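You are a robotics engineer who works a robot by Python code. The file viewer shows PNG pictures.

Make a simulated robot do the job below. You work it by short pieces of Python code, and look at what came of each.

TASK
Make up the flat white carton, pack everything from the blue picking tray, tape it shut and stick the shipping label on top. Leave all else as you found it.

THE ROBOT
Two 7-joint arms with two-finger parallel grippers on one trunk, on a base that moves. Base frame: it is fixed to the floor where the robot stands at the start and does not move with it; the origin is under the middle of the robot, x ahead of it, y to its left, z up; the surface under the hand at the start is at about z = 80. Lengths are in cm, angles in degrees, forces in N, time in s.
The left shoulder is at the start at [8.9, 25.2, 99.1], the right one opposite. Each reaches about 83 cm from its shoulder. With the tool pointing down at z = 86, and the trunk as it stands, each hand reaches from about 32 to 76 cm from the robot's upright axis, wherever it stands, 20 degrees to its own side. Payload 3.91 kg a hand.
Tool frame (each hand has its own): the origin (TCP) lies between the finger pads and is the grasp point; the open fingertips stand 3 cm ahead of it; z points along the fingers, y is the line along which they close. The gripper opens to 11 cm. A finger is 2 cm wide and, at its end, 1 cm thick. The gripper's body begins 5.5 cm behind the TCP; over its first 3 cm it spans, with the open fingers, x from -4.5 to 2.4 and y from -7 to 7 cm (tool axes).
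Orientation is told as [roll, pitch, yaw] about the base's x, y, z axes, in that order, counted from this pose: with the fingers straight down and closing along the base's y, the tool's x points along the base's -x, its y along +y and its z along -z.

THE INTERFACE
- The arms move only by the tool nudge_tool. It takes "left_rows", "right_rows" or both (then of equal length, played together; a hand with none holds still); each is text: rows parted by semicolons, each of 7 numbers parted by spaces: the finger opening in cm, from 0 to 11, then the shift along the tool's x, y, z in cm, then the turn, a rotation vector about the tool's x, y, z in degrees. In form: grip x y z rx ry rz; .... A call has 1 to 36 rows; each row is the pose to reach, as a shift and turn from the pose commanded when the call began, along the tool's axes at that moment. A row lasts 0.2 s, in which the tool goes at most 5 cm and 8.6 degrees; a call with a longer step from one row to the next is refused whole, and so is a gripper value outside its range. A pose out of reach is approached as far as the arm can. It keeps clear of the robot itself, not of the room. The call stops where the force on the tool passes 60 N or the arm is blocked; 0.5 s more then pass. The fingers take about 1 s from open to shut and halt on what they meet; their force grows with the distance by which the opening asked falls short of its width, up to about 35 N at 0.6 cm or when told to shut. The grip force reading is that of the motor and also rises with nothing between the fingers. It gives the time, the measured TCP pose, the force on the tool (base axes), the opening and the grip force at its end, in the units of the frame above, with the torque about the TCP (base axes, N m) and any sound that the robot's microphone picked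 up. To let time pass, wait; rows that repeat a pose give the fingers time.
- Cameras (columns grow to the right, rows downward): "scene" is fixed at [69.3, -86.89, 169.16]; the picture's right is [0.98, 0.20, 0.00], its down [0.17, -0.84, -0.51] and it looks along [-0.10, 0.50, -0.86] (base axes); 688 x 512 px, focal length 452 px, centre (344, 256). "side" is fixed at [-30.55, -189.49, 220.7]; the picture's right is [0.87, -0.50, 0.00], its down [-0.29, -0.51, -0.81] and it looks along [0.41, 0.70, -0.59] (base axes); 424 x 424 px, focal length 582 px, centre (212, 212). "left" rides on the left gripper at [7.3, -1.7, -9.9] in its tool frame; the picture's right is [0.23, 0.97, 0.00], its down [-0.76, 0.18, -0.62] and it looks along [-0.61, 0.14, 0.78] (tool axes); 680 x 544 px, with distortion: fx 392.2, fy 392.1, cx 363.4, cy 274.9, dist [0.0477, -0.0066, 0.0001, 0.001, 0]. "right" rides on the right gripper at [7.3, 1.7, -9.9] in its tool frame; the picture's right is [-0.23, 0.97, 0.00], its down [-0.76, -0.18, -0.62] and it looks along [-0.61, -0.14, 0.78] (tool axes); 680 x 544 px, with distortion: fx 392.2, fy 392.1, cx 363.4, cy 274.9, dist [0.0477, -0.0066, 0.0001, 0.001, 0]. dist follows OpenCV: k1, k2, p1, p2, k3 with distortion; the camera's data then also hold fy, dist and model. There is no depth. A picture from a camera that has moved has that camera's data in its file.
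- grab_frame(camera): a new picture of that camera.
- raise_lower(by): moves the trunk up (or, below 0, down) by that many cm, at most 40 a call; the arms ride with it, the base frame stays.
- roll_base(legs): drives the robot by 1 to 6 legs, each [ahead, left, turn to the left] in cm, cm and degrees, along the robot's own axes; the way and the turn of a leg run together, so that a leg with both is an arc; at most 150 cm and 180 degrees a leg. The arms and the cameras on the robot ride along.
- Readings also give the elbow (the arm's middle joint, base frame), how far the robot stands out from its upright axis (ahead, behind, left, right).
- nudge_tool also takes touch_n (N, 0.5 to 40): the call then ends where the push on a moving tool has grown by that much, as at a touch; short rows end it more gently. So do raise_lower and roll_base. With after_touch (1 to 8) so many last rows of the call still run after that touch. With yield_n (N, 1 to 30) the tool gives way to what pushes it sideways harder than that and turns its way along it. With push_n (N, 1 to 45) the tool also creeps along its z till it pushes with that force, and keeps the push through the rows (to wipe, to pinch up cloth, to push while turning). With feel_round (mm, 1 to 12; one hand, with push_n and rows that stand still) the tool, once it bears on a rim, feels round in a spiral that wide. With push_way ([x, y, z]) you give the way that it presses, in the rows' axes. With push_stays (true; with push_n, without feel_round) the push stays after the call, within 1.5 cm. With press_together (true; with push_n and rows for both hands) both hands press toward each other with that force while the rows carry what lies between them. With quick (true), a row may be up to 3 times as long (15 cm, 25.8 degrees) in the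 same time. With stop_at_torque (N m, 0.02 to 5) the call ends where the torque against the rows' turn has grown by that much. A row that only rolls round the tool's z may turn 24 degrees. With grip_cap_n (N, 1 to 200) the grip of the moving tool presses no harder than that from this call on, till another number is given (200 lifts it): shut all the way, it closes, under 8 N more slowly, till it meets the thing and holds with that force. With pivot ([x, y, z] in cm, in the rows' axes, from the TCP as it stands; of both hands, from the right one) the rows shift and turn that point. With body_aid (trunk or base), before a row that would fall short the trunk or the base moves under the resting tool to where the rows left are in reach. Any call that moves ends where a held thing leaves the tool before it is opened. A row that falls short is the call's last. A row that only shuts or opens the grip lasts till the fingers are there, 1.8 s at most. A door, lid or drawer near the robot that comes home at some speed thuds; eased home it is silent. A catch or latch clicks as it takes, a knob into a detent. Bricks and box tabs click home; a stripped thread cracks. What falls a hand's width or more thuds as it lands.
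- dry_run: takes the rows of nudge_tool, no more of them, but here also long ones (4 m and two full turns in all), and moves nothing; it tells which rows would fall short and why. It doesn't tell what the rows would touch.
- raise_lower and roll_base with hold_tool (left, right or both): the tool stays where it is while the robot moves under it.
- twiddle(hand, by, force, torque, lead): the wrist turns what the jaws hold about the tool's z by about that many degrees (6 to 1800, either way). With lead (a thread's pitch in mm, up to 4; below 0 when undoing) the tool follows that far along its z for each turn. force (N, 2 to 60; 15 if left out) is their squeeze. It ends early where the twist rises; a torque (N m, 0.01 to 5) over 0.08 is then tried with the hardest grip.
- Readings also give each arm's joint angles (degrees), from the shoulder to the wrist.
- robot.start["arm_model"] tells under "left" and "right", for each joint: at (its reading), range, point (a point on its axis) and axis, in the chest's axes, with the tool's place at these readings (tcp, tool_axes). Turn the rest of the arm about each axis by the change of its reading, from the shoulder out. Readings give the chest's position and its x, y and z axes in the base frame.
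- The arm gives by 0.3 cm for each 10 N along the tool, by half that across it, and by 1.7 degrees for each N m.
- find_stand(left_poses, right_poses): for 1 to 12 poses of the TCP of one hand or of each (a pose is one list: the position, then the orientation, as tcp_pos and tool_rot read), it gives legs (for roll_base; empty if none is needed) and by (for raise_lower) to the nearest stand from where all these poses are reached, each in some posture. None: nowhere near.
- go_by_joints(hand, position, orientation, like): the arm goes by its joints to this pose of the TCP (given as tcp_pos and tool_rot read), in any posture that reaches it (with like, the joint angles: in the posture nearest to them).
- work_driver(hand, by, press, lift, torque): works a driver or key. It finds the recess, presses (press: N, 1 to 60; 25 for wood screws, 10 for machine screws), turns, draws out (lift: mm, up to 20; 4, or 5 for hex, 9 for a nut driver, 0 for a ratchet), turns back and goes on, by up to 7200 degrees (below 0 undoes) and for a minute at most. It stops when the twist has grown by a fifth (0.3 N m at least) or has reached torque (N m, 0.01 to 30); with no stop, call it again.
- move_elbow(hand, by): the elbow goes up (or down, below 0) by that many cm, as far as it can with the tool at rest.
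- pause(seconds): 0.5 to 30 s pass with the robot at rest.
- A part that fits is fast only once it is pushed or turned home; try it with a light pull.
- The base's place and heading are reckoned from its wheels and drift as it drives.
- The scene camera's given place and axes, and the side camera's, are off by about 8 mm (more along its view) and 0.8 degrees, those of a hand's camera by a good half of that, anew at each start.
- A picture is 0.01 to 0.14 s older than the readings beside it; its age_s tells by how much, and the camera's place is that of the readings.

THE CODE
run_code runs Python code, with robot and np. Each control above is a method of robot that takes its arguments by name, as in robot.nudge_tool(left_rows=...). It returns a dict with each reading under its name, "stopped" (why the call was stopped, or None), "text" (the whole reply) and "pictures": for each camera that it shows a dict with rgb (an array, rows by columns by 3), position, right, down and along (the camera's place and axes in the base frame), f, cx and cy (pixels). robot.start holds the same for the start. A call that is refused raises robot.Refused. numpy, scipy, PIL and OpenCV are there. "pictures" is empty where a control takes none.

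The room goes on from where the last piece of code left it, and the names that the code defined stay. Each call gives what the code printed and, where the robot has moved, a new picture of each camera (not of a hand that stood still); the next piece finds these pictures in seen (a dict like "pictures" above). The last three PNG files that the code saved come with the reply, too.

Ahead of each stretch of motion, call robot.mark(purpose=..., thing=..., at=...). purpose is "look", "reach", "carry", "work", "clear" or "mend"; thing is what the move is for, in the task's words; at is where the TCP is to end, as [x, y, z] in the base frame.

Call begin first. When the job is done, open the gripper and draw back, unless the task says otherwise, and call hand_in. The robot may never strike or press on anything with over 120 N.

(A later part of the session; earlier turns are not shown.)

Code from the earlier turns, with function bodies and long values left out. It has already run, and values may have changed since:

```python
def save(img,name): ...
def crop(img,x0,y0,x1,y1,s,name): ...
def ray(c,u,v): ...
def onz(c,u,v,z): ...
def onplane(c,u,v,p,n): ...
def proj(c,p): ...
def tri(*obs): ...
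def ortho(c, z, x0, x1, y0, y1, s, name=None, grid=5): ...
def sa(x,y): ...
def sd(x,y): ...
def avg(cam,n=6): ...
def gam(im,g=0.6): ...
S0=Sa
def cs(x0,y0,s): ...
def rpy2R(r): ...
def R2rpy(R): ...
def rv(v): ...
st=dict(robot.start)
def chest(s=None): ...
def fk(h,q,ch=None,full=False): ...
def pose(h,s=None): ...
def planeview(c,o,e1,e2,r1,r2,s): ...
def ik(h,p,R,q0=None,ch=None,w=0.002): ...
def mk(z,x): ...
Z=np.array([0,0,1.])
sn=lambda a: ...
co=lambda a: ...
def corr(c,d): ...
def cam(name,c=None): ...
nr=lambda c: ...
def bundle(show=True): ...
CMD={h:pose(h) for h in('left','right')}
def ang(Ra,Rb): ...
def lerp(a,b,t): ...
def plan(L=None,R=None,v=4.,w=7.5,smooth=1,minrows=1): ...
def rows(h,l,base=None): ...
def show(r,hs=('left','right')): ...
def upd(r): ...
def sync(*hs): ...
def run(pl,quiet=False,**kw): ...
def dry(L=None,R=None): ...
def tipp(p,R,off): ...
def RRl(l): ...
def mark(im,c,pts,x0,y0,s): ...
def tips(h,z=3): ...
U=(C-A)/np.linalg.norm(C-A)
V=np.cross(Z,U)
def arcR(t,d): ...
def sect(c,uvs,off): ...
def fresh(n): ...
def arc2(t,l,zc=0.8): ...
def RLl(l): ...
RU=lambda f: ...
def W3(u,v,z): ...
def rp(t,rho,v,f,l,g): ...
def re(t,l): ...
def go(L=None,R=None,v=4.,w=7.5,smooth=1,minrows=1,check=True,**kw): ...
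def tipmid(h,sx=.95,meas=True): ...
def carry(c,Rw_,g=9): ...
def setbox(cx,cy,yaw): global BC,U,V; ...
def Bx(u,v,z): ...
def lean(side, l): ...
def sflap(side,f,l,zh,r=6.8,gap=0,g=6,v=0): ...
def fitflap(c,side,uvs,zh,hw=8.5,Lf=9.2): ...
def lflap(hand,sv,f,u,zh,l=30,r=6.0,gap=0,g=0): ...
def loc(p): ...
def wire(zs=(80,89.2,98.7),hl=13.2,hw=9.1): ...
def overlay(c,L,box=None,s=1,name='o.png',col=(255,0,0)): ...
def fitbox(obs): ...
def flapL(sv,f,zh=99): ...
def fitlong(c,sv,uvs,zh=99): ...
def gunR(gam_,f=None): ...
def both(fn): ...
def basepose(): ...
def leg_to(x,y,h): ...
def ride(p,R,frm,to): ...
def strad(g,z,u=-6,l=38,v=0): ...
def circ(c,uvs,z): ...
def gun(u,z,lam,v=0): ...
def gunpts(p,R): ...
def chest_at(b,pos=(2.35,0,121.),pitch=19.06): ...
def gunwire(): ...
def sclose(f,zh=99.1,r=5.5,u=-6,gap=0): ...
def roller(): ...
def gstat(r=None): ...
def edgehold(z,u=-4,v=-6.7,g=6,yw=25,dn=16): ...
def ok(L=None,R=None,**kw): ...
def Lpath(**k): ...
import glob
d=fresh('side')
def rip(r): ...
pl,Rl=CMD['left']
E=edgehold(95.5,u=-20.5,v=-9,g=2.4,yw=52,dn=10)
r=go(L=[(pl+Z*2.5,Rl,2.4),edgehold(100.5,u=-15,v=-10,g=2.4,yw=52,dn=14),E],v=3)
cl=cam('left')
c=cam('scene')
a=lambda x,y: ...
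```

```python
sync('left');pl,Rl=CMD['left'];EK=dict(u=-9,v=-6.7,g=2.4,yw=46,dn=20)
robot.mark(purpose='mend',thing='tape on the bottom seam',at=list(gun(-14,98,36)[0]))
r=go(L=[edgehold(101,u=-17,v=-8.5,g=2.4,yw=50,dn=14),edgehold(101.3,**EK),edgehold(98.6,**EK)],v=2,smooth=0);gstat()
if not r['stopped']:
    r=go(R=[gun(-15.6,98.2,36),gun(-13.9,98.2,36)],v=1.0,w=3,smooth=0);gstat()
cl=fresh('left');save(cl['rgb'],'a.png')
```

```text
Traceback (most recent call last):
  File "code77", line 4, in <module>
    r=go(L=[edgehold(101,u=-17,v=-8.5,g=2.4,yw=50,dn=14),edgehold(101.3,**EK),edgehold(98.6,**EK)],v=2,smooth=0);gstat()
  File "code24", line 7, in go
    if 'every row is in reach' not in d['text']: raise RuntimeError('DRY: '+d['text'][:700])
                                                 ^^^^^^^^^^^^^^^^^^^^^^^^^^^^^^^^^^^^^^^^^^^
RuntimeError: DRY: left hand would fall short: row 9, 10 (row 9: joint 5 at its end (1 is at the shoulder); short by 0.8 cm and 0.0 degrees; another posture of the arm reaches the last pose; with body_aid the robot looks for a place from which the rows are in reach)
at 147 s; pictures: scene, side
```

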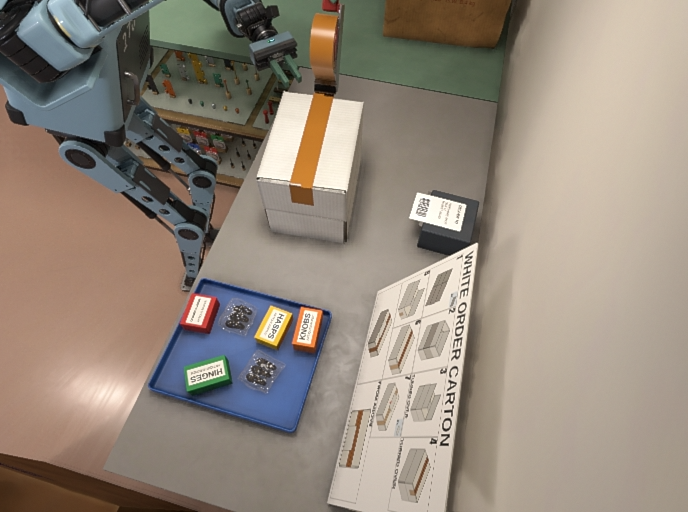

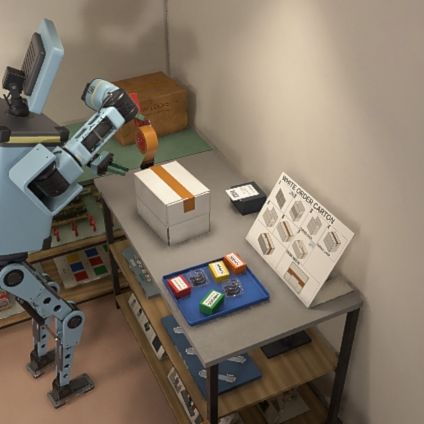

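```python
for EK in(dict(u=-9.5,v=-6.7,g=2.4,yw=50,dn=24),dict(u=-9.5,v=-6.7,g=2.4,yw=54,dn=24)):
    W=[edgehold(101,u=-17,v=-8.5,g=2.4,yw=52,dn=17),edgehold(101.3,**EK),edgehold(98.6,**EK)]
    if 'every' in ok(L=W,v=2,smooth=0): break
print(EK)
r=go(L=W,v=2,smooth=0);gstat()
if not r['stopped']:
    r=go(R=[gun(-15.6,98.2,36),gun(-13.9,98.2,36)],v=1.0,w=3,smooth=0);gstat()
```

```text
{'u': -9.5, 'v': -6.7, 'g': 2.4, 'yw': 50, 'dn': 24}
  [left off by [-0.21  0.11  0.66], 0.8 deg]
t 149.5 stopped: None
  left [41.29, -8.04, 101.35] [0.2, 66.8, 132.9] F [-0.1, -0.2, 7.3] T [-0.15, -0.09, 0.02] w 2.39 gf 0.2 q [55, 7, -56, 113, -157, 58, 16]
  | left joints allow a turn about the tool's z of: [230.0, -60.0] / stops so far: 1
  roller [-18.95  -0.11  97.01] Fgun(u,v,z) [ 0.23 -1.51  1.  ] Fleft [ 0.19 -0.11  7.3 ]
t 151.2 stopped: None
  right [48.34, 4.61, 116.52] [-47.6, -38.8, 37.4] F [-0.6, 3.0, -4.6] T [0.85, -0.02, 0.0] w 2.17 gf 34.9 q [138, -1, -111, 93, -111, 99, -101]
  | right joints allow a turn about the tool's z of: [280.0, -70.0] / stops so far: 1
  roller [-14.46   0.04  98.11] Fgun(u,v,z) [-3.03 -0.45 -0.4 ] Fleft [-0.28  0.51  6.6 ]
at 151 s; pictures: scene, right, left, side
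```

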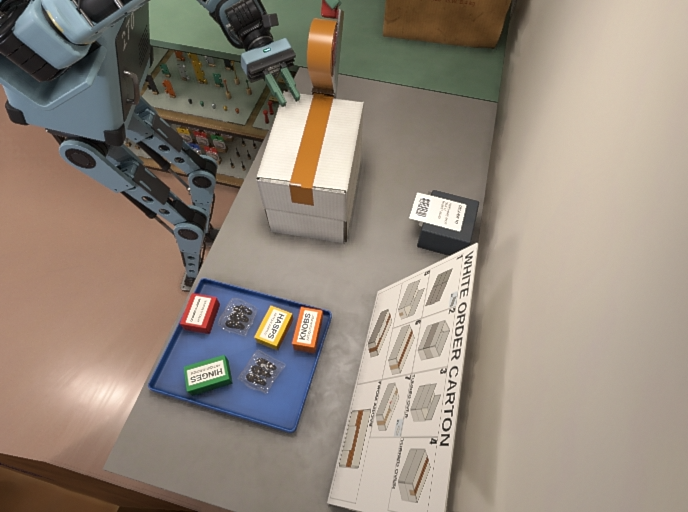

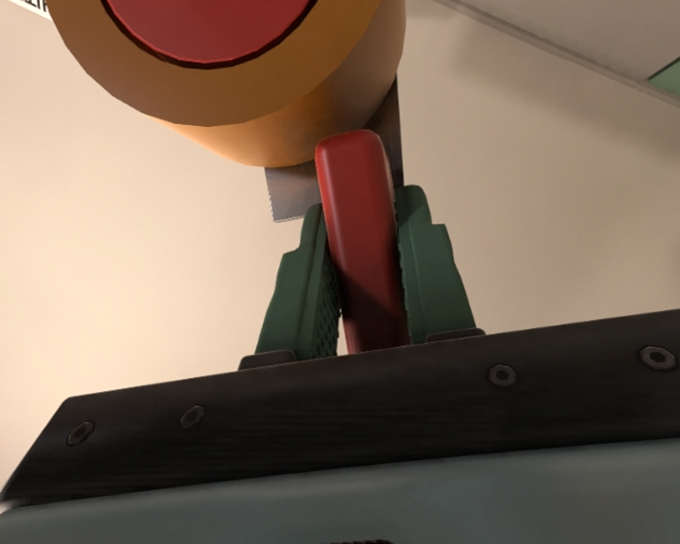

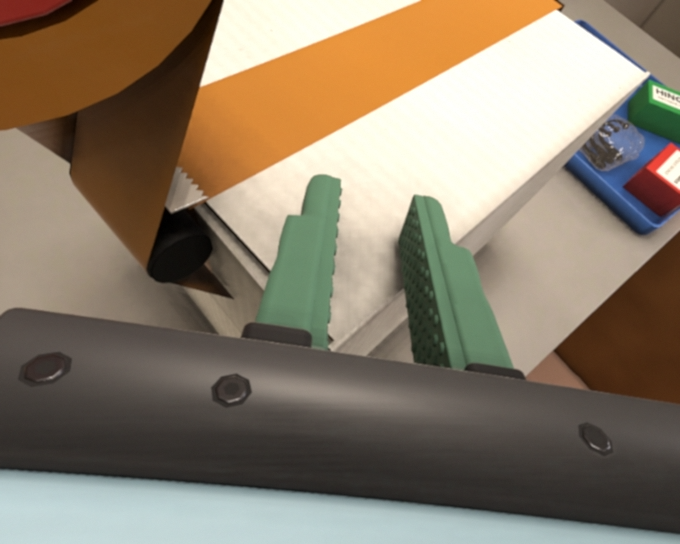

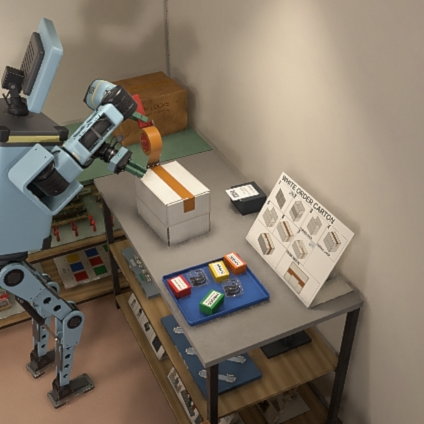

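```python
pl,Rl=CMD['left']
r=go(L=[(pl-Z*.65,Rl,2.4),(pl-Z*.65,Rl,2.4)],R=[gun(-13.9,98.2,36),gun(-13.4,98.0,36)],v=.3,smooth=0);gstat()
cl=fresh('left');crop(gam(cl['rgb'],.6),110,130,310,340,5,'a.png')
```

```text
[left off by [-0.29  0.14  1.42], 1.9 deg]
  [right off by [0.18 0.3  0.08], 2.0 deg]
t 152.2 stopped: None
  left [41.21, -8.01, 101.46] [0.3, 67.9, 133.1] F [0.0, -0.3, 17.4] T [-0.34, -0.2, -0.02] w 2.4 gf 0.1 q [54, 8, -56, 113, -158, 56, 16]
  right [48.55, 4.13, 116.34] [-46.5, -39.5, 36.7] F [-0.4, 5.7, -3.6] T [1.24, 0.05, -0.04] w 2.18 gf 34.9 q [138, 0, -111, 94, -111, 99, -100]
  | left joints allow a turn about the tool's z of: [230.0, -60.0] / right joints allow a turn about the tool's z of: [280.0, -70.0] / heard: rip / stops so far: 1
  roller [-14.32   0.25  97.76] Fgun(u,v,z) [-5.71 -0.12  0.6 ] Fleft [ 0.3  -0.01 17.4 ]
at 152 s; pictures: scene, right, side, a.png
```

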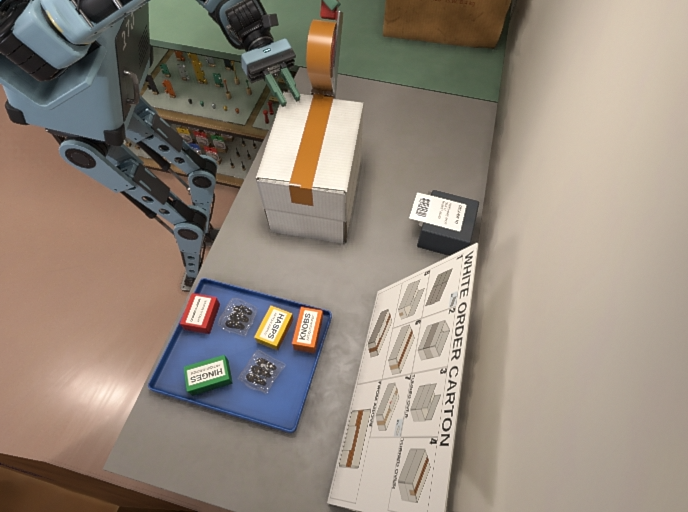

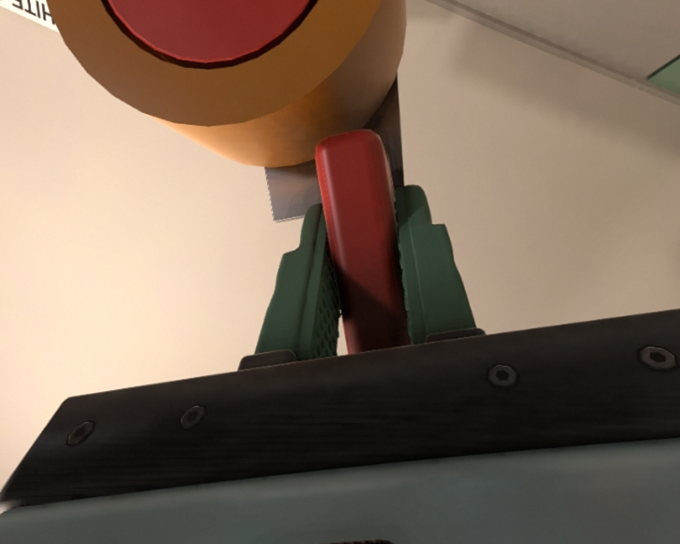

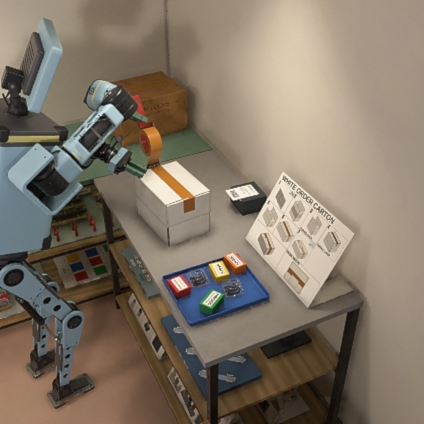

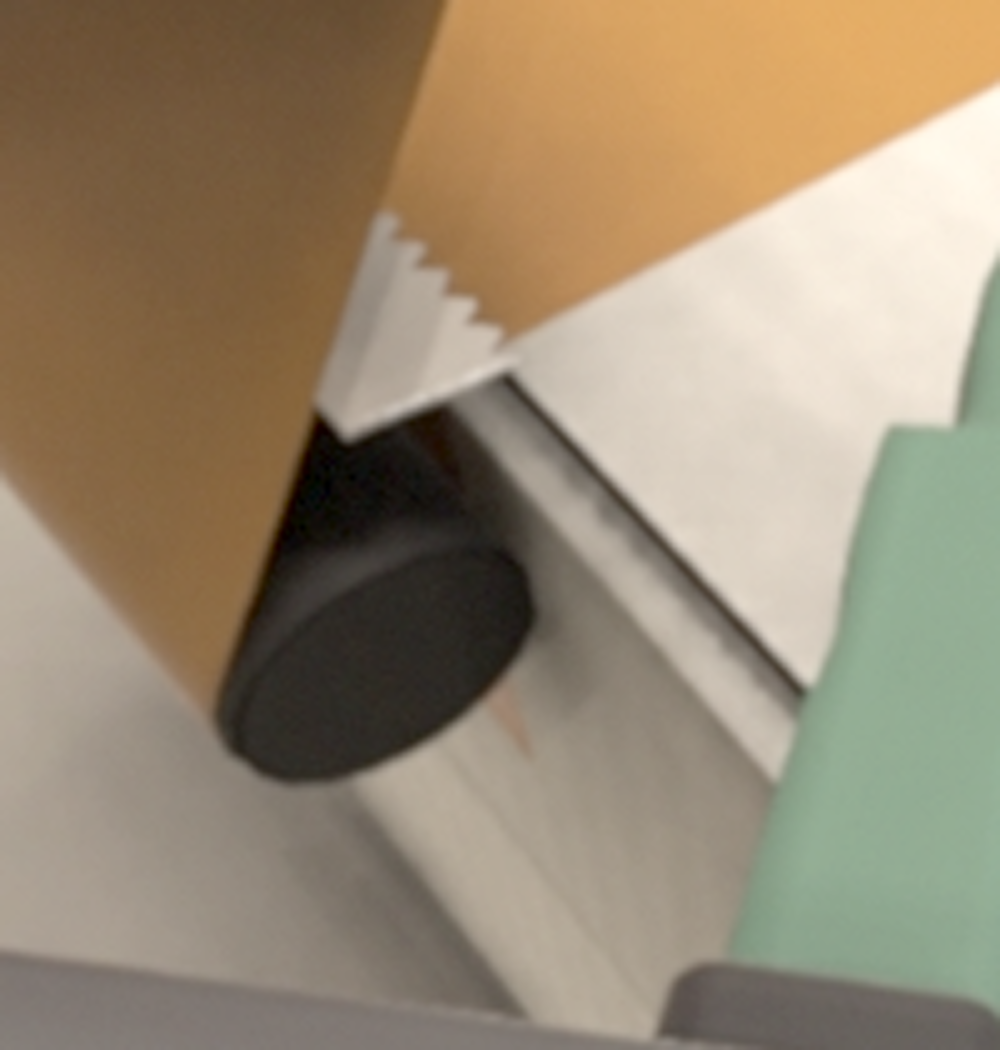

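```python
def bl(lam,ut,zt): return gun(ut-2.76*sn(65-lam),zt-2.76*co(65-lam),lam)
r=go(R=[gun(-15.1,97.8,35),gun(-15.3,96.2,31),bl(24,-13.45,96.6)],v=.9,w=2.5,smooth=0);gstat()
cl=fresh('left');crop(gam(cl['rgb'],.6),110,130,310,340,5,'a.png')
```

```text
t 154.0 stopped: None
  right [48.58, 1.92, 114.44] [-34.8, -44.4, 28.9] F [0.1, 1.1, -2.6] T [0.27, -0.01, -0.01] w 2.17 gf 35.3 q [136, 7, -110, 102, -115, 94, -92]
  | right joints allow a turn about the tool's z of: [280.0, -80.0] / stops so far: 1
  roller [-15.47   0.14  94.6 ] Fgun(u,v,z) [-1.09  0.15  1.6 ] Fleft [ 0.31  0.19 16.1 ]
at 154 s; pictures: scene, right, side, a.png
```

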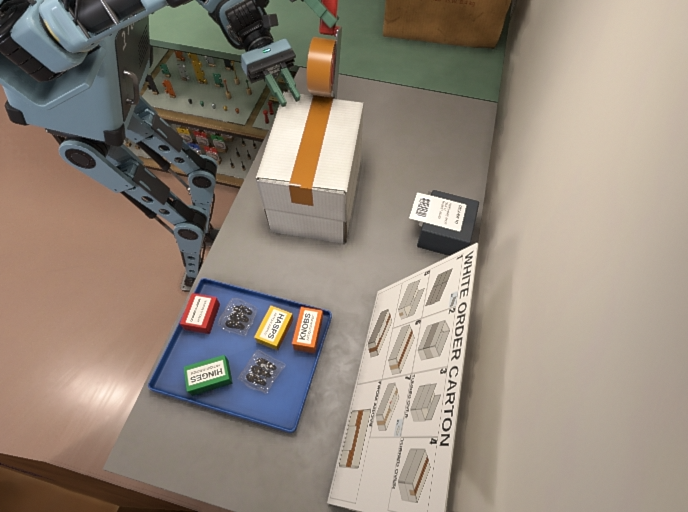

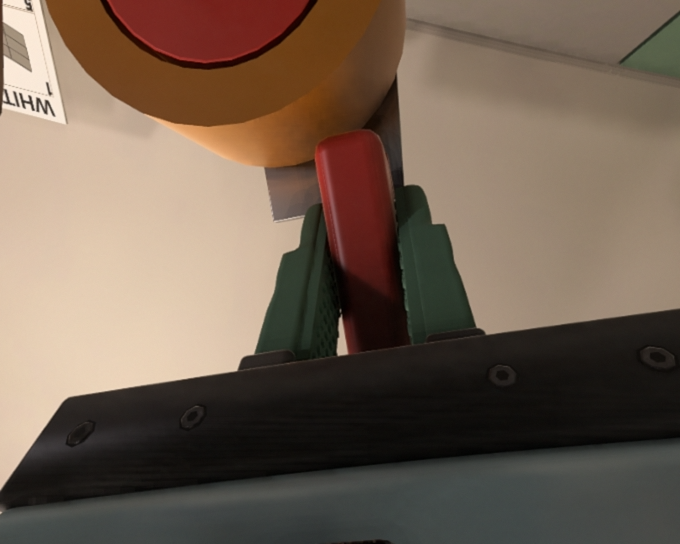

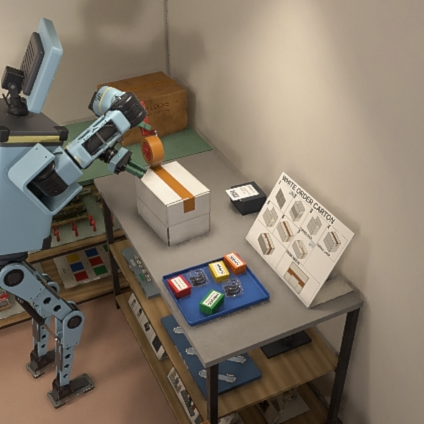

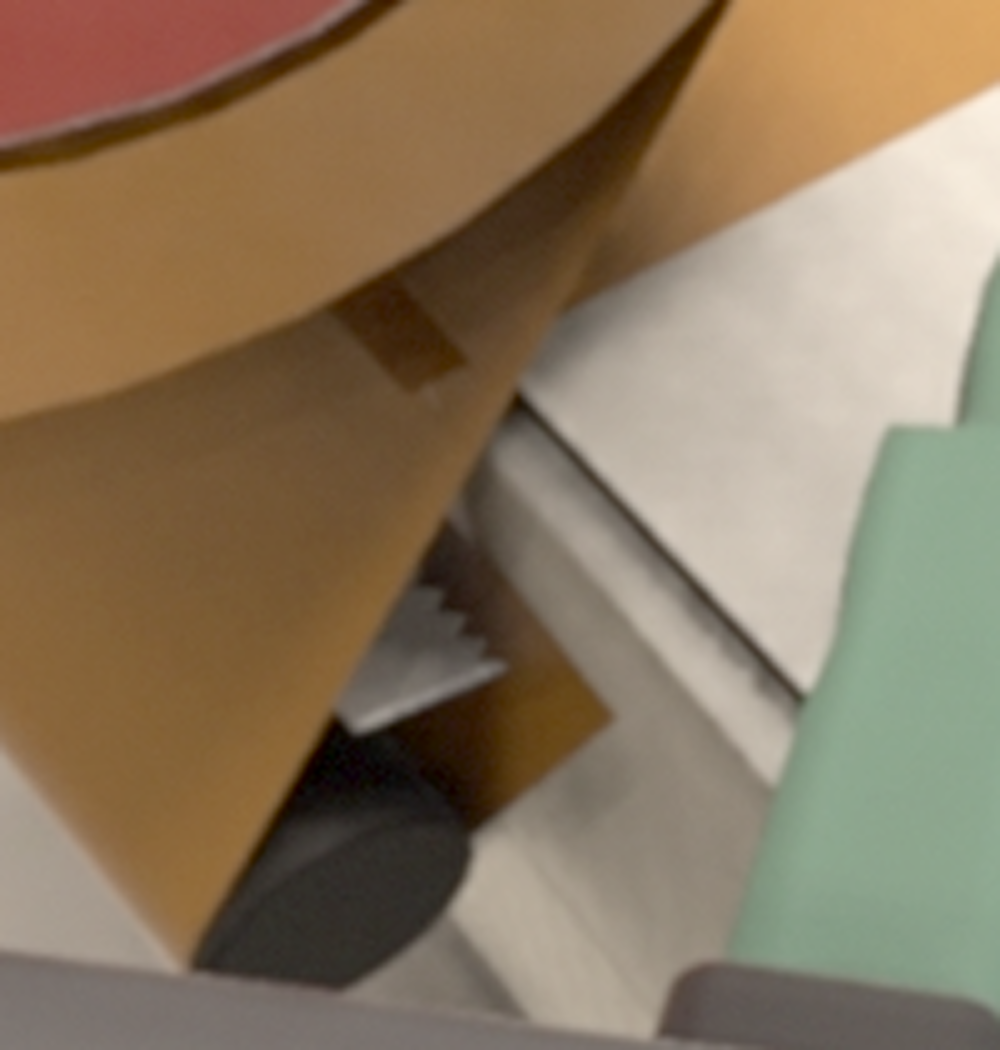

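```python
print('anchor',loc(onplane(cl,110+612/5,130+715/5,Bx(-13.2,0,0),U)),'tip',loc(onplane(cl,110+503/5,130+665/5,Bx(0,-2.6,0),V)),'model tip',loc(gunpts(*pose('right'))['blade']))
r=go(R=[bl(16,-13.45,96.6),bl(8,-13.45,96.6),bl(1,-13.45,96.7)],v=1.5,w=2.5,smooth=0);gstat()
cl=fresh('left');crop(gam(cl['rgb'],.6),110,130,310,340,5,'a.png')
```

```text
anchor [-13.2   -3.95  96.18] tip [-13.39  -2.6   95.33] model tip [-13.66   0.14  96.69]
  [right off by [0.09 0.52 0.45], 1.7 deg]
t 156.4 stopped: None
  right [48.93, -5.31, 116.37] [1.1, -50.3, 2.0] F [0.9, 6.1, 2.0] T [1.15, -0.03, 0.07] w 2.18 gf 34.9 q [136, 31, -105, 119, -121, 82, -81]
  | right joints allow a turn about the tool's z of: [280.0, -100.0] / stops so far: 1
  roller [-17.05   0.22  96.03] Fgun(u,v,z) [-6.05  1.2   6.2 ] Fleft [ 0.54  0.77 16.2 ]
at 156 s; pictures: scene, right, side, a.png
```

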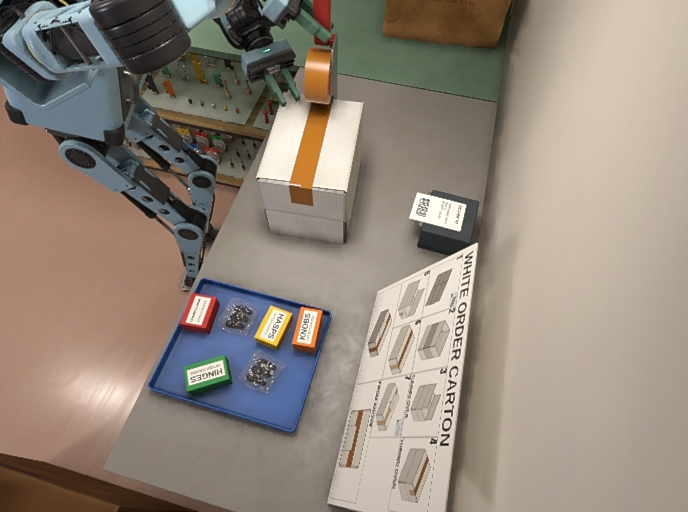

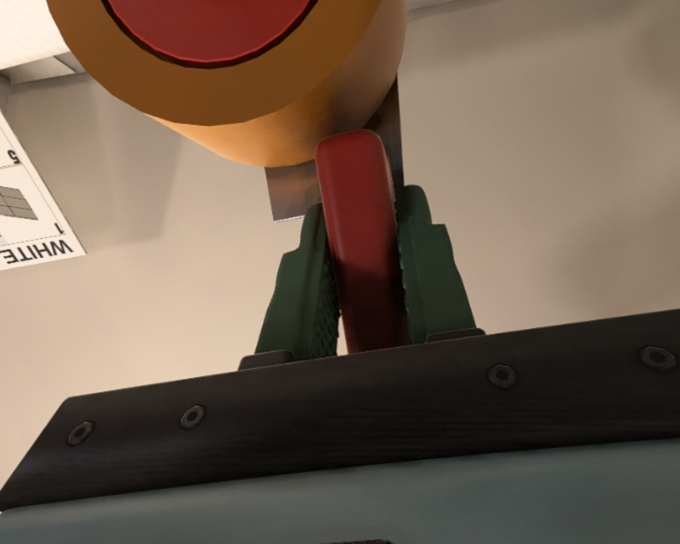

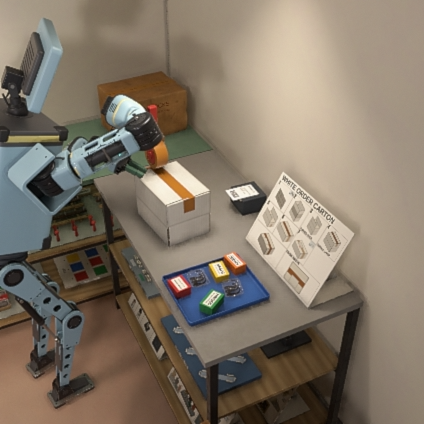

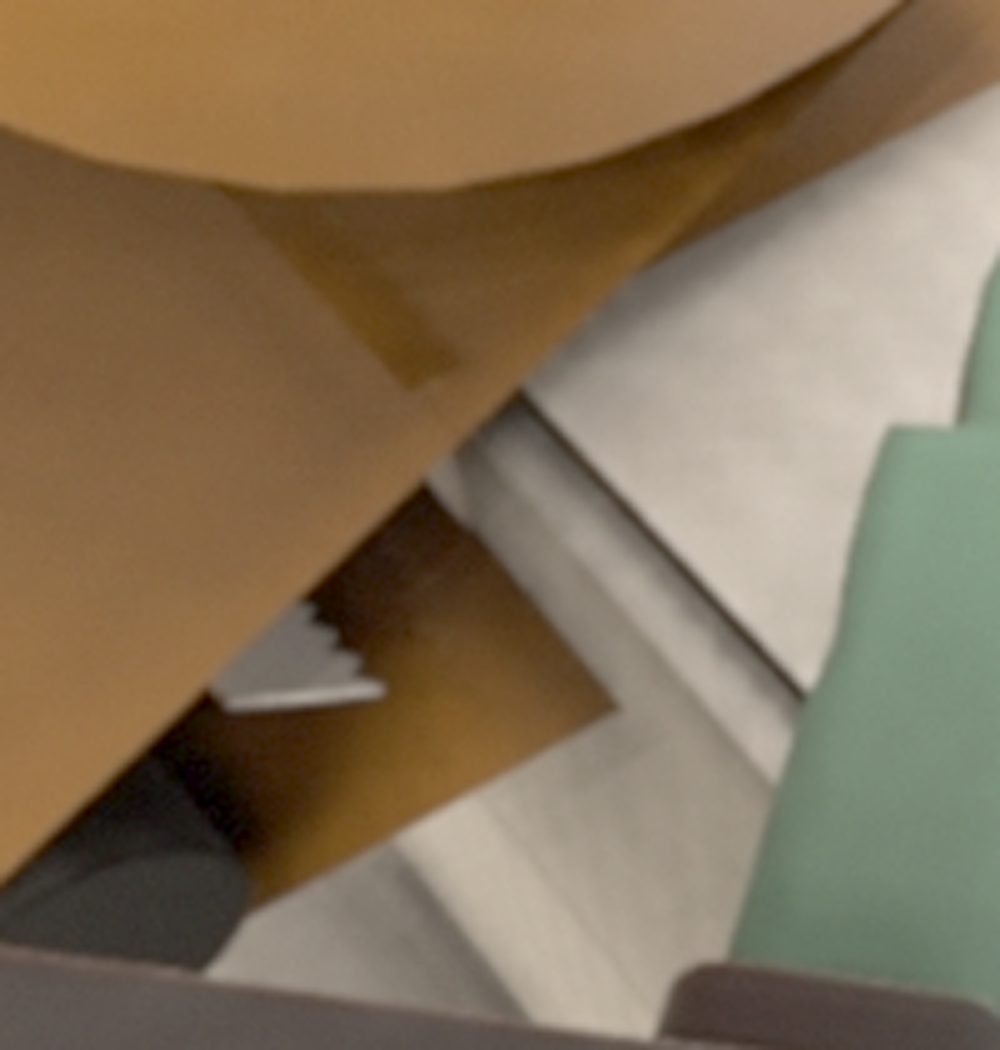

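```python
import json
cl=fresh('left');overlay(cl,gunwire(),(0,0,400,350),3,'a.png',col=(0,255,0))
c=fresh('scene');overlay(c,[],(290,20,360,120),10,'b.png')
print([f for f in sorted(glob.glob('pics/*_scene.png'))][-22:])
```

```text
['pics/141_scene.png', 'pics/143_scene.png', 'pics/148_scene.png', 'pics/154_scene.png', 'pics/159_scene.png', 'pics/160_scene.png', 'pics/162_scene.png', 'pics/168_scene.png', 'pics/177_scene.png', 'pics/181_scene.png', 'pics/183_scene.png', 'pics/188_scene.png', 'pics/191_scene.png', 'pics/194_scene.png', 'pics/196_scene.png', 'pics/199_scene.png', 'pics/201_scene.png', 'pics/207_scene.png', 'pics/211_scene.png', 'pics/215_scene.png', 'pics/219_scene.png', 'pics/221_scene.png']
at 156 s; pictures: a.png, b.png
```

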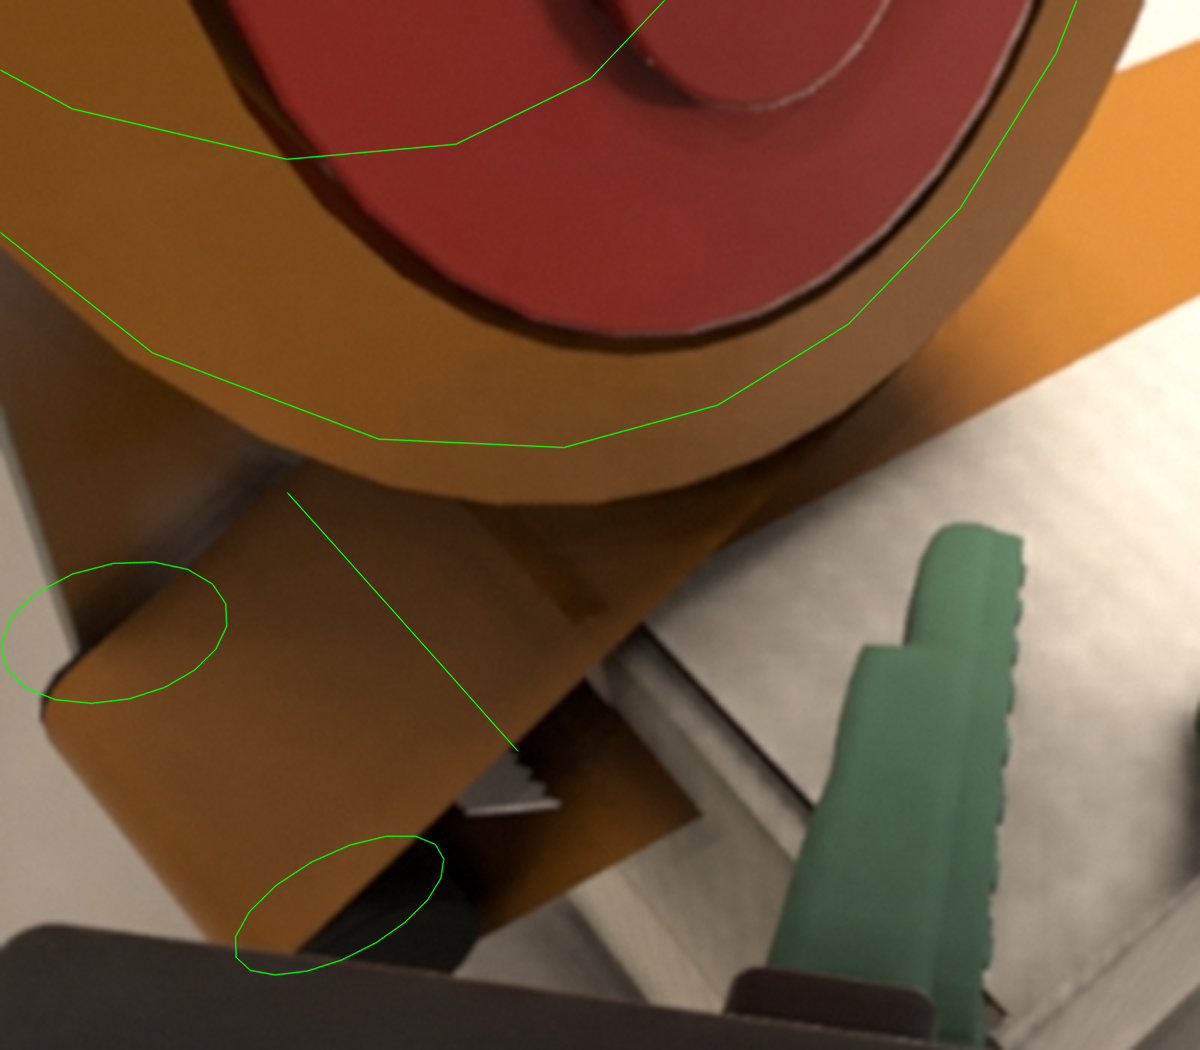

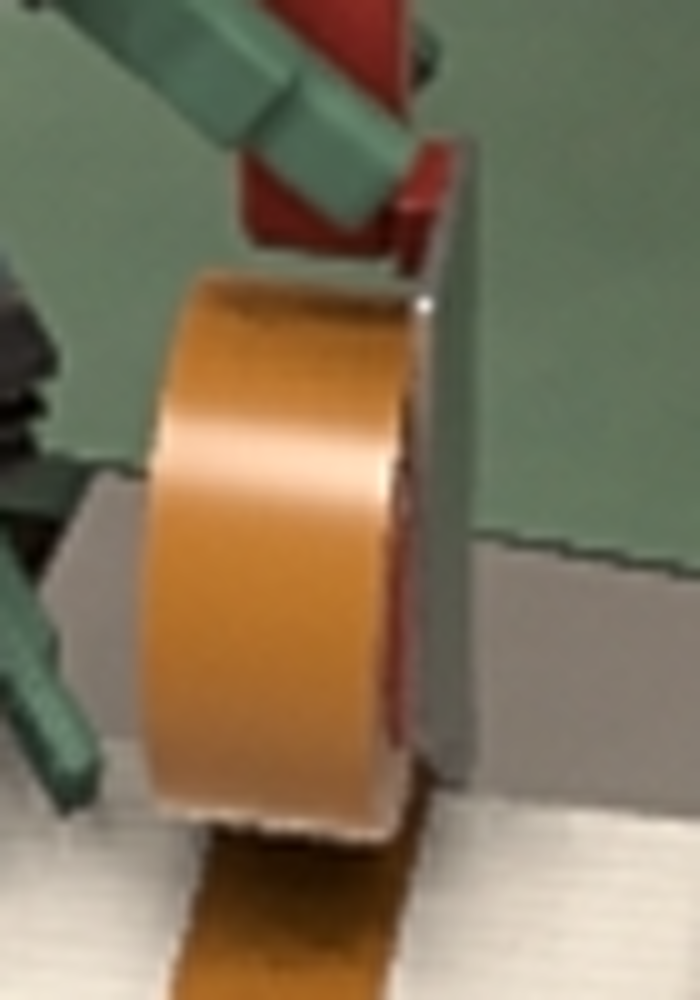

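```python
r=go(R=[bl(15,-13.7,96.9),bl(28,-13.5,97.0)],v=1.5,w=3.5,smooth=0);gstat()
r=go(R=[bl(28,-12.6,97.0)],v=.3);gstat()
cl=fresh('left');i1=crop(gam(cl['rgb'],.6),120,170,260,330,5,'a.png')
if not rip(r):
    r=go(R=[bl(28,-12.6,95.7)],v=.4);gstat()
cl=fresh('left');i2=crop(gam(cl['rgb'],.6),120,170,260,330,5,'a.png');save(np.hstack([i1,i2]),'a.png')
```

```text
t 159.0 stopped: None
  right [48.38, 3.1, 114.31] [-39.4, -42.8, 31.8] F [0.0, -0.8, -4.3] T [0.25, 0.04, 0.0] w 2.17 gf 34.6 q [136, 4, -111, 99, -114, 96, -94]
  | right joints allow a turn about the tool's z of: [280.0, -80.0] / stops so far: 1
  roller [-15.39   0.01  94.87] Fgun(u,v,z) [ 0.8  -0.04 -0.1 ] Fleft [ 0.39 -0.22 16.1 ]
  [right off by [-0.08  0.58  0.1 ], 1.1 deg]
t 159.9 stopped: None
  right [48.38, 2.64, 114.31] [-38.5, -43.3, 31.3] F [-0.1, 3.9, -3.2] T [0.79, 0.14, -0.06] w 2.17 gf 35.4 q [136, 5, -111, 100, -114, 96, -93]
  | right joints allow a turn about the tool's z of: [280.0, -80.0] / heard: snap / stops so far: 1
  roller [-15.21   0.04  94.77] Fgun(u,v,z) [-3.9   0.09  1.  ] Fleft [ 0.7   0.07 15.7 ]
at 160 s; pictures: scene, right, side, a.png
```

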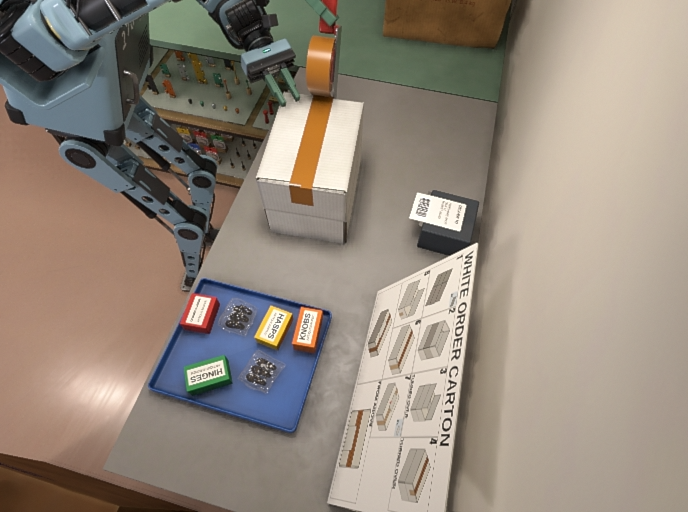

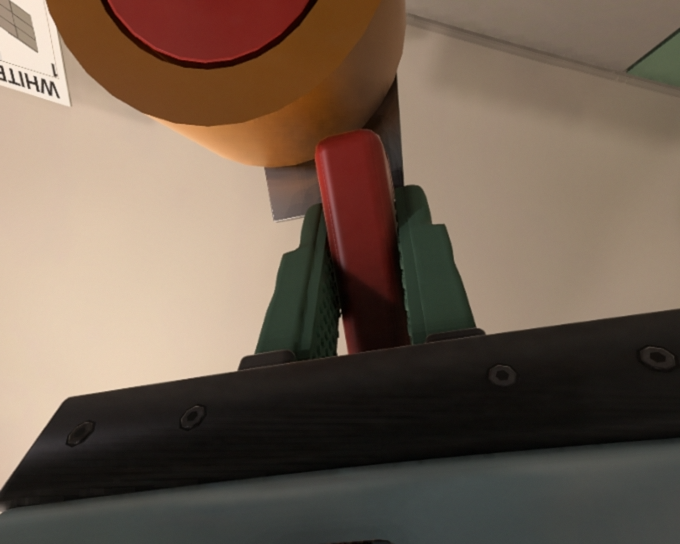

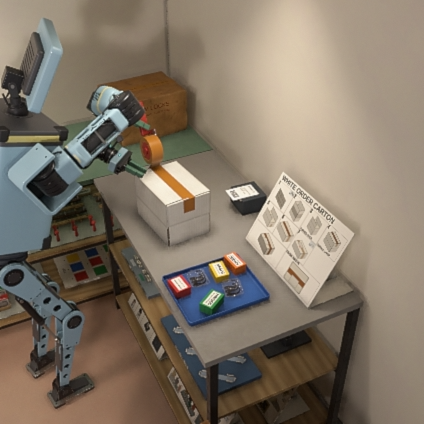

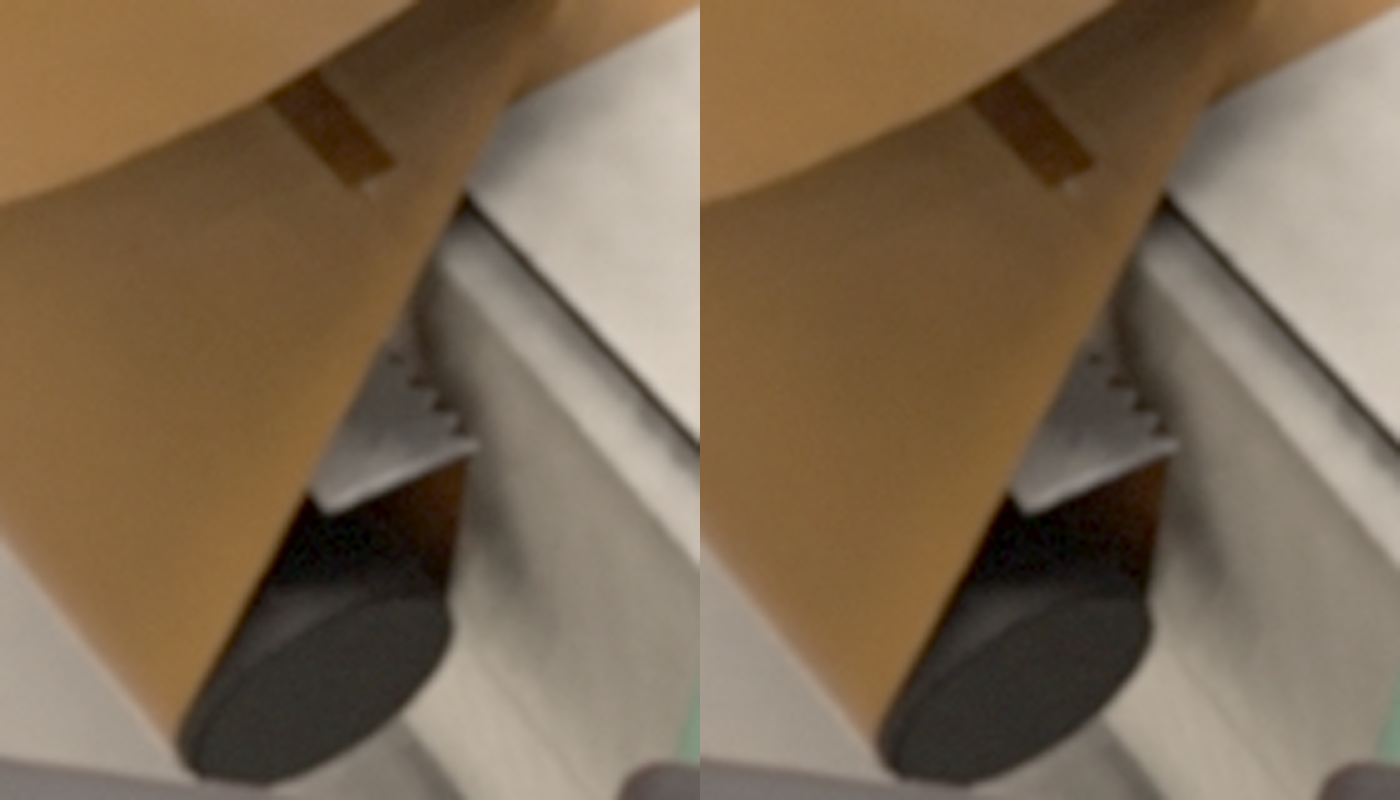

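```python
pf=np.array([co(25),sn(25),0]);Rp=gunR(40,pf);PK=np.array([58.5,-41,83.66])
W=[gun(-17.3,95.3,28),gun(-17,104,18),gun(-8,109,8)]
Rmid=gunR(40,np.array([co(70),sn(70),0]));m=lerp(W[-1],(PK,Rmid,0),.55)
W+=[(np.array([53,-27,123.]),m[1],0),(np.array([56.5,-37,114.]),Rmid,0),(PK+Z*14,Rp,0)]
pl_=plan(R=W,v=4,w=7.5,smooth=2)['right'];print(len(pl_))
def dbox(p,ztop=99.4):
    q=loc(p);return np.linalg.norm(np.maximum([abs(q[0])-13.3,abs(q[1])-9.1,q[2]-ztop],0))
for k in pl_[::2]+pl_[-1:]:
    g=gunpts(*k[:2]);print(np.round(k[0]),'roller',np.round(g['roller']),round(dbox(g['roller'])-2.8,1),'roll',np.round(g['roll']),round(dbox(g['roll'])-5.8,1))
g=gunpts(PK,Rp);print(g,dbox(g['roll'])-5.3)
print(ok(R=W,smooth=2))
c=cam('scene',S0);print('dispenser',onz(c,418,246,80),onz(c,445,253,80),'board foot',onz(c,377,291,80),'tray',onz(c,331,312,82),onz(c,204,279,82))
```

```text
32
[ 48.   3. 116.] roller [49. -3. 97.] -0.0 roll [ 50.  -4. 109.] 3.7
[ 48.   1. 122.] roller [ 49.  -3. 102.] 1.3 roll [ 50.  -5. 114.] 8.6
[ 49.  -4. 127.] roller [ 50.  -6. 106.] 3.9 roll [ 50.  -9. 118.] 12.4
[ 49. -11. 129.] roller [ 50. -10. 108.] 6.0 roll [ 50. -15. 119.] 14.0
[ 50. -14. 128.] roller [ 49. -11. 108.] 5.8 roll [ 49. -17. 118.] 13.0
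[ 51. -17. 127.] roller [ 48. -10. 108.] 5.6 roll [ 49. -18. 117.] 11.6
[ 51. -20. 126.] roller [ 49. -10. 108.] 6.1 roll [ 48. -19. 116.] 10.7
[ 52. -23. 124.] roller [ 50. -10. 109.] 7.1 roll [ 49. -20. 115.] 10.2
[ 53. -26. 123.] roller [ 52. -10. 111.] 8.4 roll [ 49. -21. 115.] 9.9
[ 54. -29. 121.] roller [ 54. -11. 112.] 9.4 roll [ 50. -22. 115.] 9.5
[ 55. -31. 119.] roller [ 57. -12. 112.] 10.1 roll [ 52. -22. 114.] 9.0
[ 55. -34. 117.] roller [ 61. -14. 113.] 10.9 roll [ 54. -24. 114.] 8.6
[ 56. -36. 115.] roller [ 65. -17. 113.] 11.8 roll [ 56. -26. 113.] 8.0
[ 57. -38. 111.] roller [ 69. -21. 110.] 11.7 roll [ 59. -28. 110.] 4.9
[ 58. -39. 106.] roller [ 74. -26. 105.] 12.1 roll [ 62. -30. 105.] 0.2
[ 58. -40. 100.] roller [ 77. -32. 100.] 14.2 roll [ 65. -33. 100.] -0.6
[ 58. -41.  98.] roller [ 78. -35.  97.] 15.7 roll [ 66. -34.  97.] 1.0
{'roller': array([ 78.25, -35.12,  82.89]), 'blade': array([ 76.13, -33.35,  82.89]), 'roll': array([ 66.4 , -34.24,  82.89]), 'hend': array([ 50.51, -44.73,  82.89])} 1.520785156673738
right hand would fall short: row 32 (row 32: joint 5, 7 at its end (1 is at the shoulder); short by 1.0 cm and 126.0 degrees; another posture of the arm reaches the last pose; with body_aid the robot looks for a place from which the rows are in reach)
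dispenser [ 76.5  -29.33  80.  ] [ 82.82 -29.97  80.  ] board foot [ 69.01 -42.68  80.  ] tray [ 60.4  -50.38  82.  ] [ 31.79 -48.3   82.  ]
at 160 s; pictures: scene, side
```

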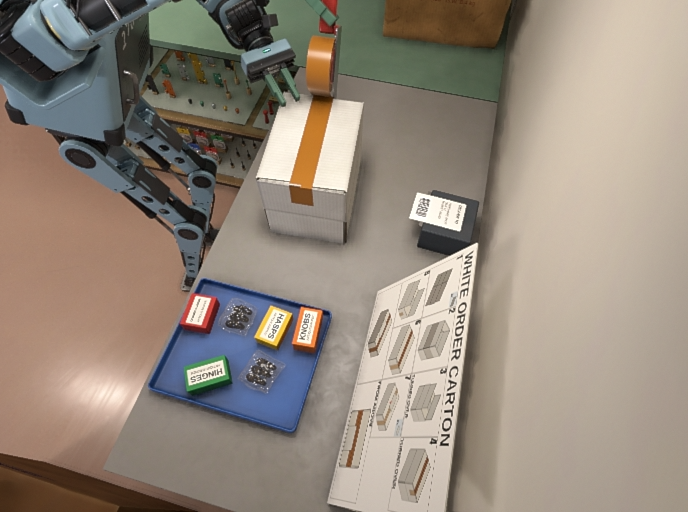

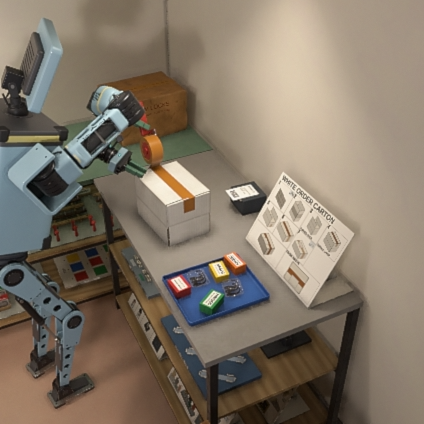

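```python
pf=np.array([co(20),sn(20),0]);Rp=gunR(40,pf);PK=np.array([58.6,-41.2,83.66])
robot.mark(purpose='carry',thing='tape gun',at=list(PK))
W1=[gun(-17.5,95.3,28),gun(-17.3,103.5,18),gun(-8,108,8),(np.array([53,-27,122.]),m[1],0)]
pl,Rl=CMD['left']
r=go(R=W1,v=4,w=7.5,smooth=1)
sync('left');pl,Rl=CMD['left']
def sq(side,f,l,u,z,v=0,g=6):
    R=rv(U*f)@lean(side,l);return (tipp(Bx(side*u,v,z),R,[.95,0,3]),R,g)
print((rv(U*55)@(-Z))@V)
LW=[(pl+Z*3,Rl,3),sq(-1,40,58,15.5,105,v=-2,g=5),sq(-1,55,55,17,105.1)]
r=go(L=LW,R=[(np.array([55,-33,117.5]),lerp(W1[-1],(PK,Rmid,0),.6)[1],0),(np.array([57.5,-39,112.]),gunR(40,np.array([co(50),sn(50),0])),0),(PK+Z*22,Rp,0)],v=4,w=7.5,smooth=1)
```

```text
t 163.8 stopped: None
  right [53.04, -26.87, 122.14] [21.4, -2.3, -58.8] F [0.2, 0.8, -3.8] T [-0.24, -0.11, -0.02] w 2.17 gf 34.8 q [137, 58, -94, 96, -82, 88, -73]
  | right joints allow a turn about the tool's z of: [240.0, -100.0] / stops so far: 1
0.8191520442889917
  [left off by [ 0.19 -0.15 -1.06], 1.8 deg]
t 168.7 stopped: None
  left [48.7, 0.75, 104.58] [-66.1, 27.8, 44.1] F [-0.5, -0.4, -0.6] T [0.0, 0.01, -0.02] w 6.02 gf 0.0 q [78, 26, -67, 101, -114, 34, -62]
  right [58.53, -41.23, 105.72] [0.1, 40.1, -159.6] F [0.3, 0.7, -4.3] T [-0.19, 0.32, 0.0] w 2.17 gf 35.3 q [117, 79, -100, 97, -95, 48, 10]
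  | left joints allow a turn about the tool's z of: [180.0, -270.0] / right joints allow a turn about the tool's z of: [160.0, -180.0] / stops so far: 1
at 169 s; pictures: scene, right, left, side
```

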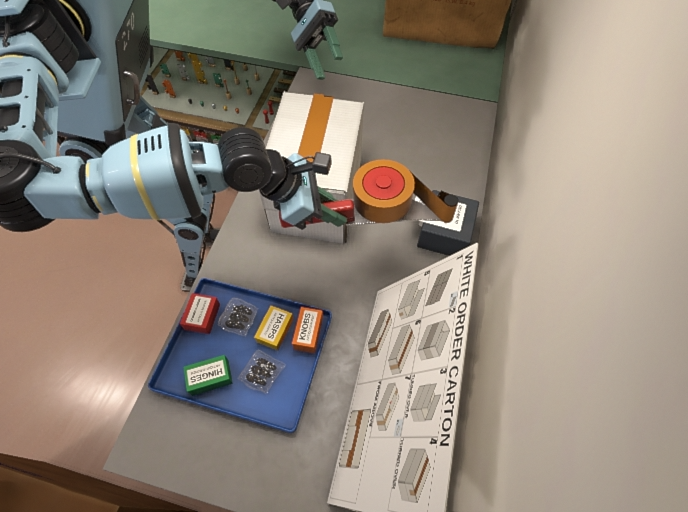

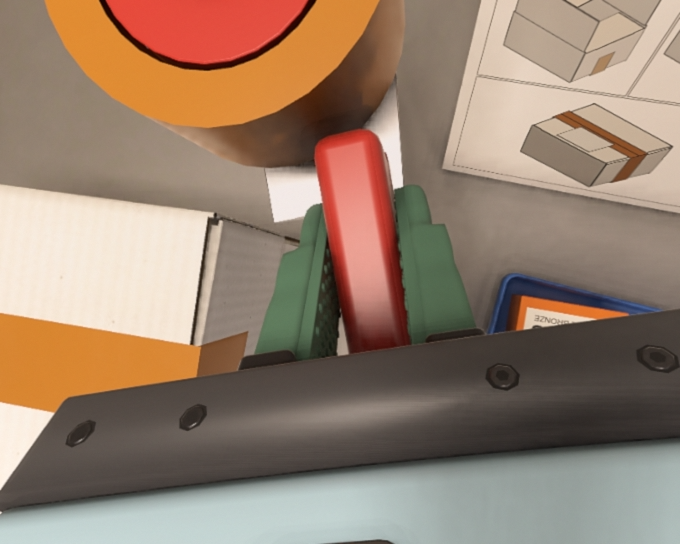

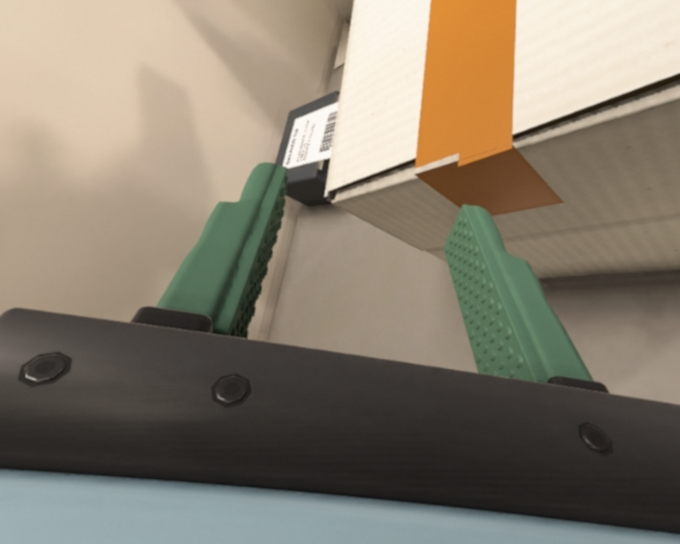

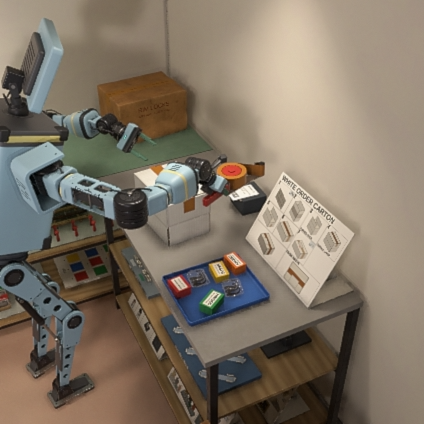

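```python
r=robot.raise_lower(by=-11);upd(r);sync();show(r);print(st['chest position'],st['left_elbow'])
r=go(R=[(PK+Z*1.6,Rp,0)],v=3,quiet=True)
r=go(R=[(PK-Z*.6,Rp,0)],v=.35,touch_n=5)
```

```text
t 170.6 stopped: None
  left [48.57, 0.62, 93.7] [-66.1, 27.9, 44.0] F [-0.4, -0.1, -0.2] T [0.01, 0.03, 0.01] w 6.02 gf 0.1 q [80, 23, -54, 109, -121, 46, -62]
  right [58.47, -41.1, 94.9] [-0.1, 39.8, -160.2] F [-0.1, 0.2, -4.4] T [-0.15, 0.3, -0.03] w 2.17 gf 35.0 q [86, 83, -50, 104, -100, 56, 11]
  | stops so far: 1
[0.94, -1.98, 109.5] [21.39, 37.95, 89.03]
  [right off by [0.26 0.12 0.52], 0.4 deg]
t 174.5 stopped: stopped in row 7 (right hand): the force on the tool changed by as much as was asked; the commanded pose now lies on the row's line, as far along as the tool got
  right [58.86, -41.08, 83.58] [0.0, 40.4, -160.0] F [-0.5, -0.9, -1.3] T [-0.12, 0.27, -0.01] w 2.17 gf 34.9 q [74, 80, -56, 100, -108, 40, 13]
  | right joints allow a turn about the tool's z of: [160.0, -180.0] / stops so far: 1 / stopped in row 7 (right hand): the force on the tool changed by as much as was asked; the commanded pose now lies on the row's line, as far along as the tool got
at 174 s; pictures: scene, right, left, side
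```

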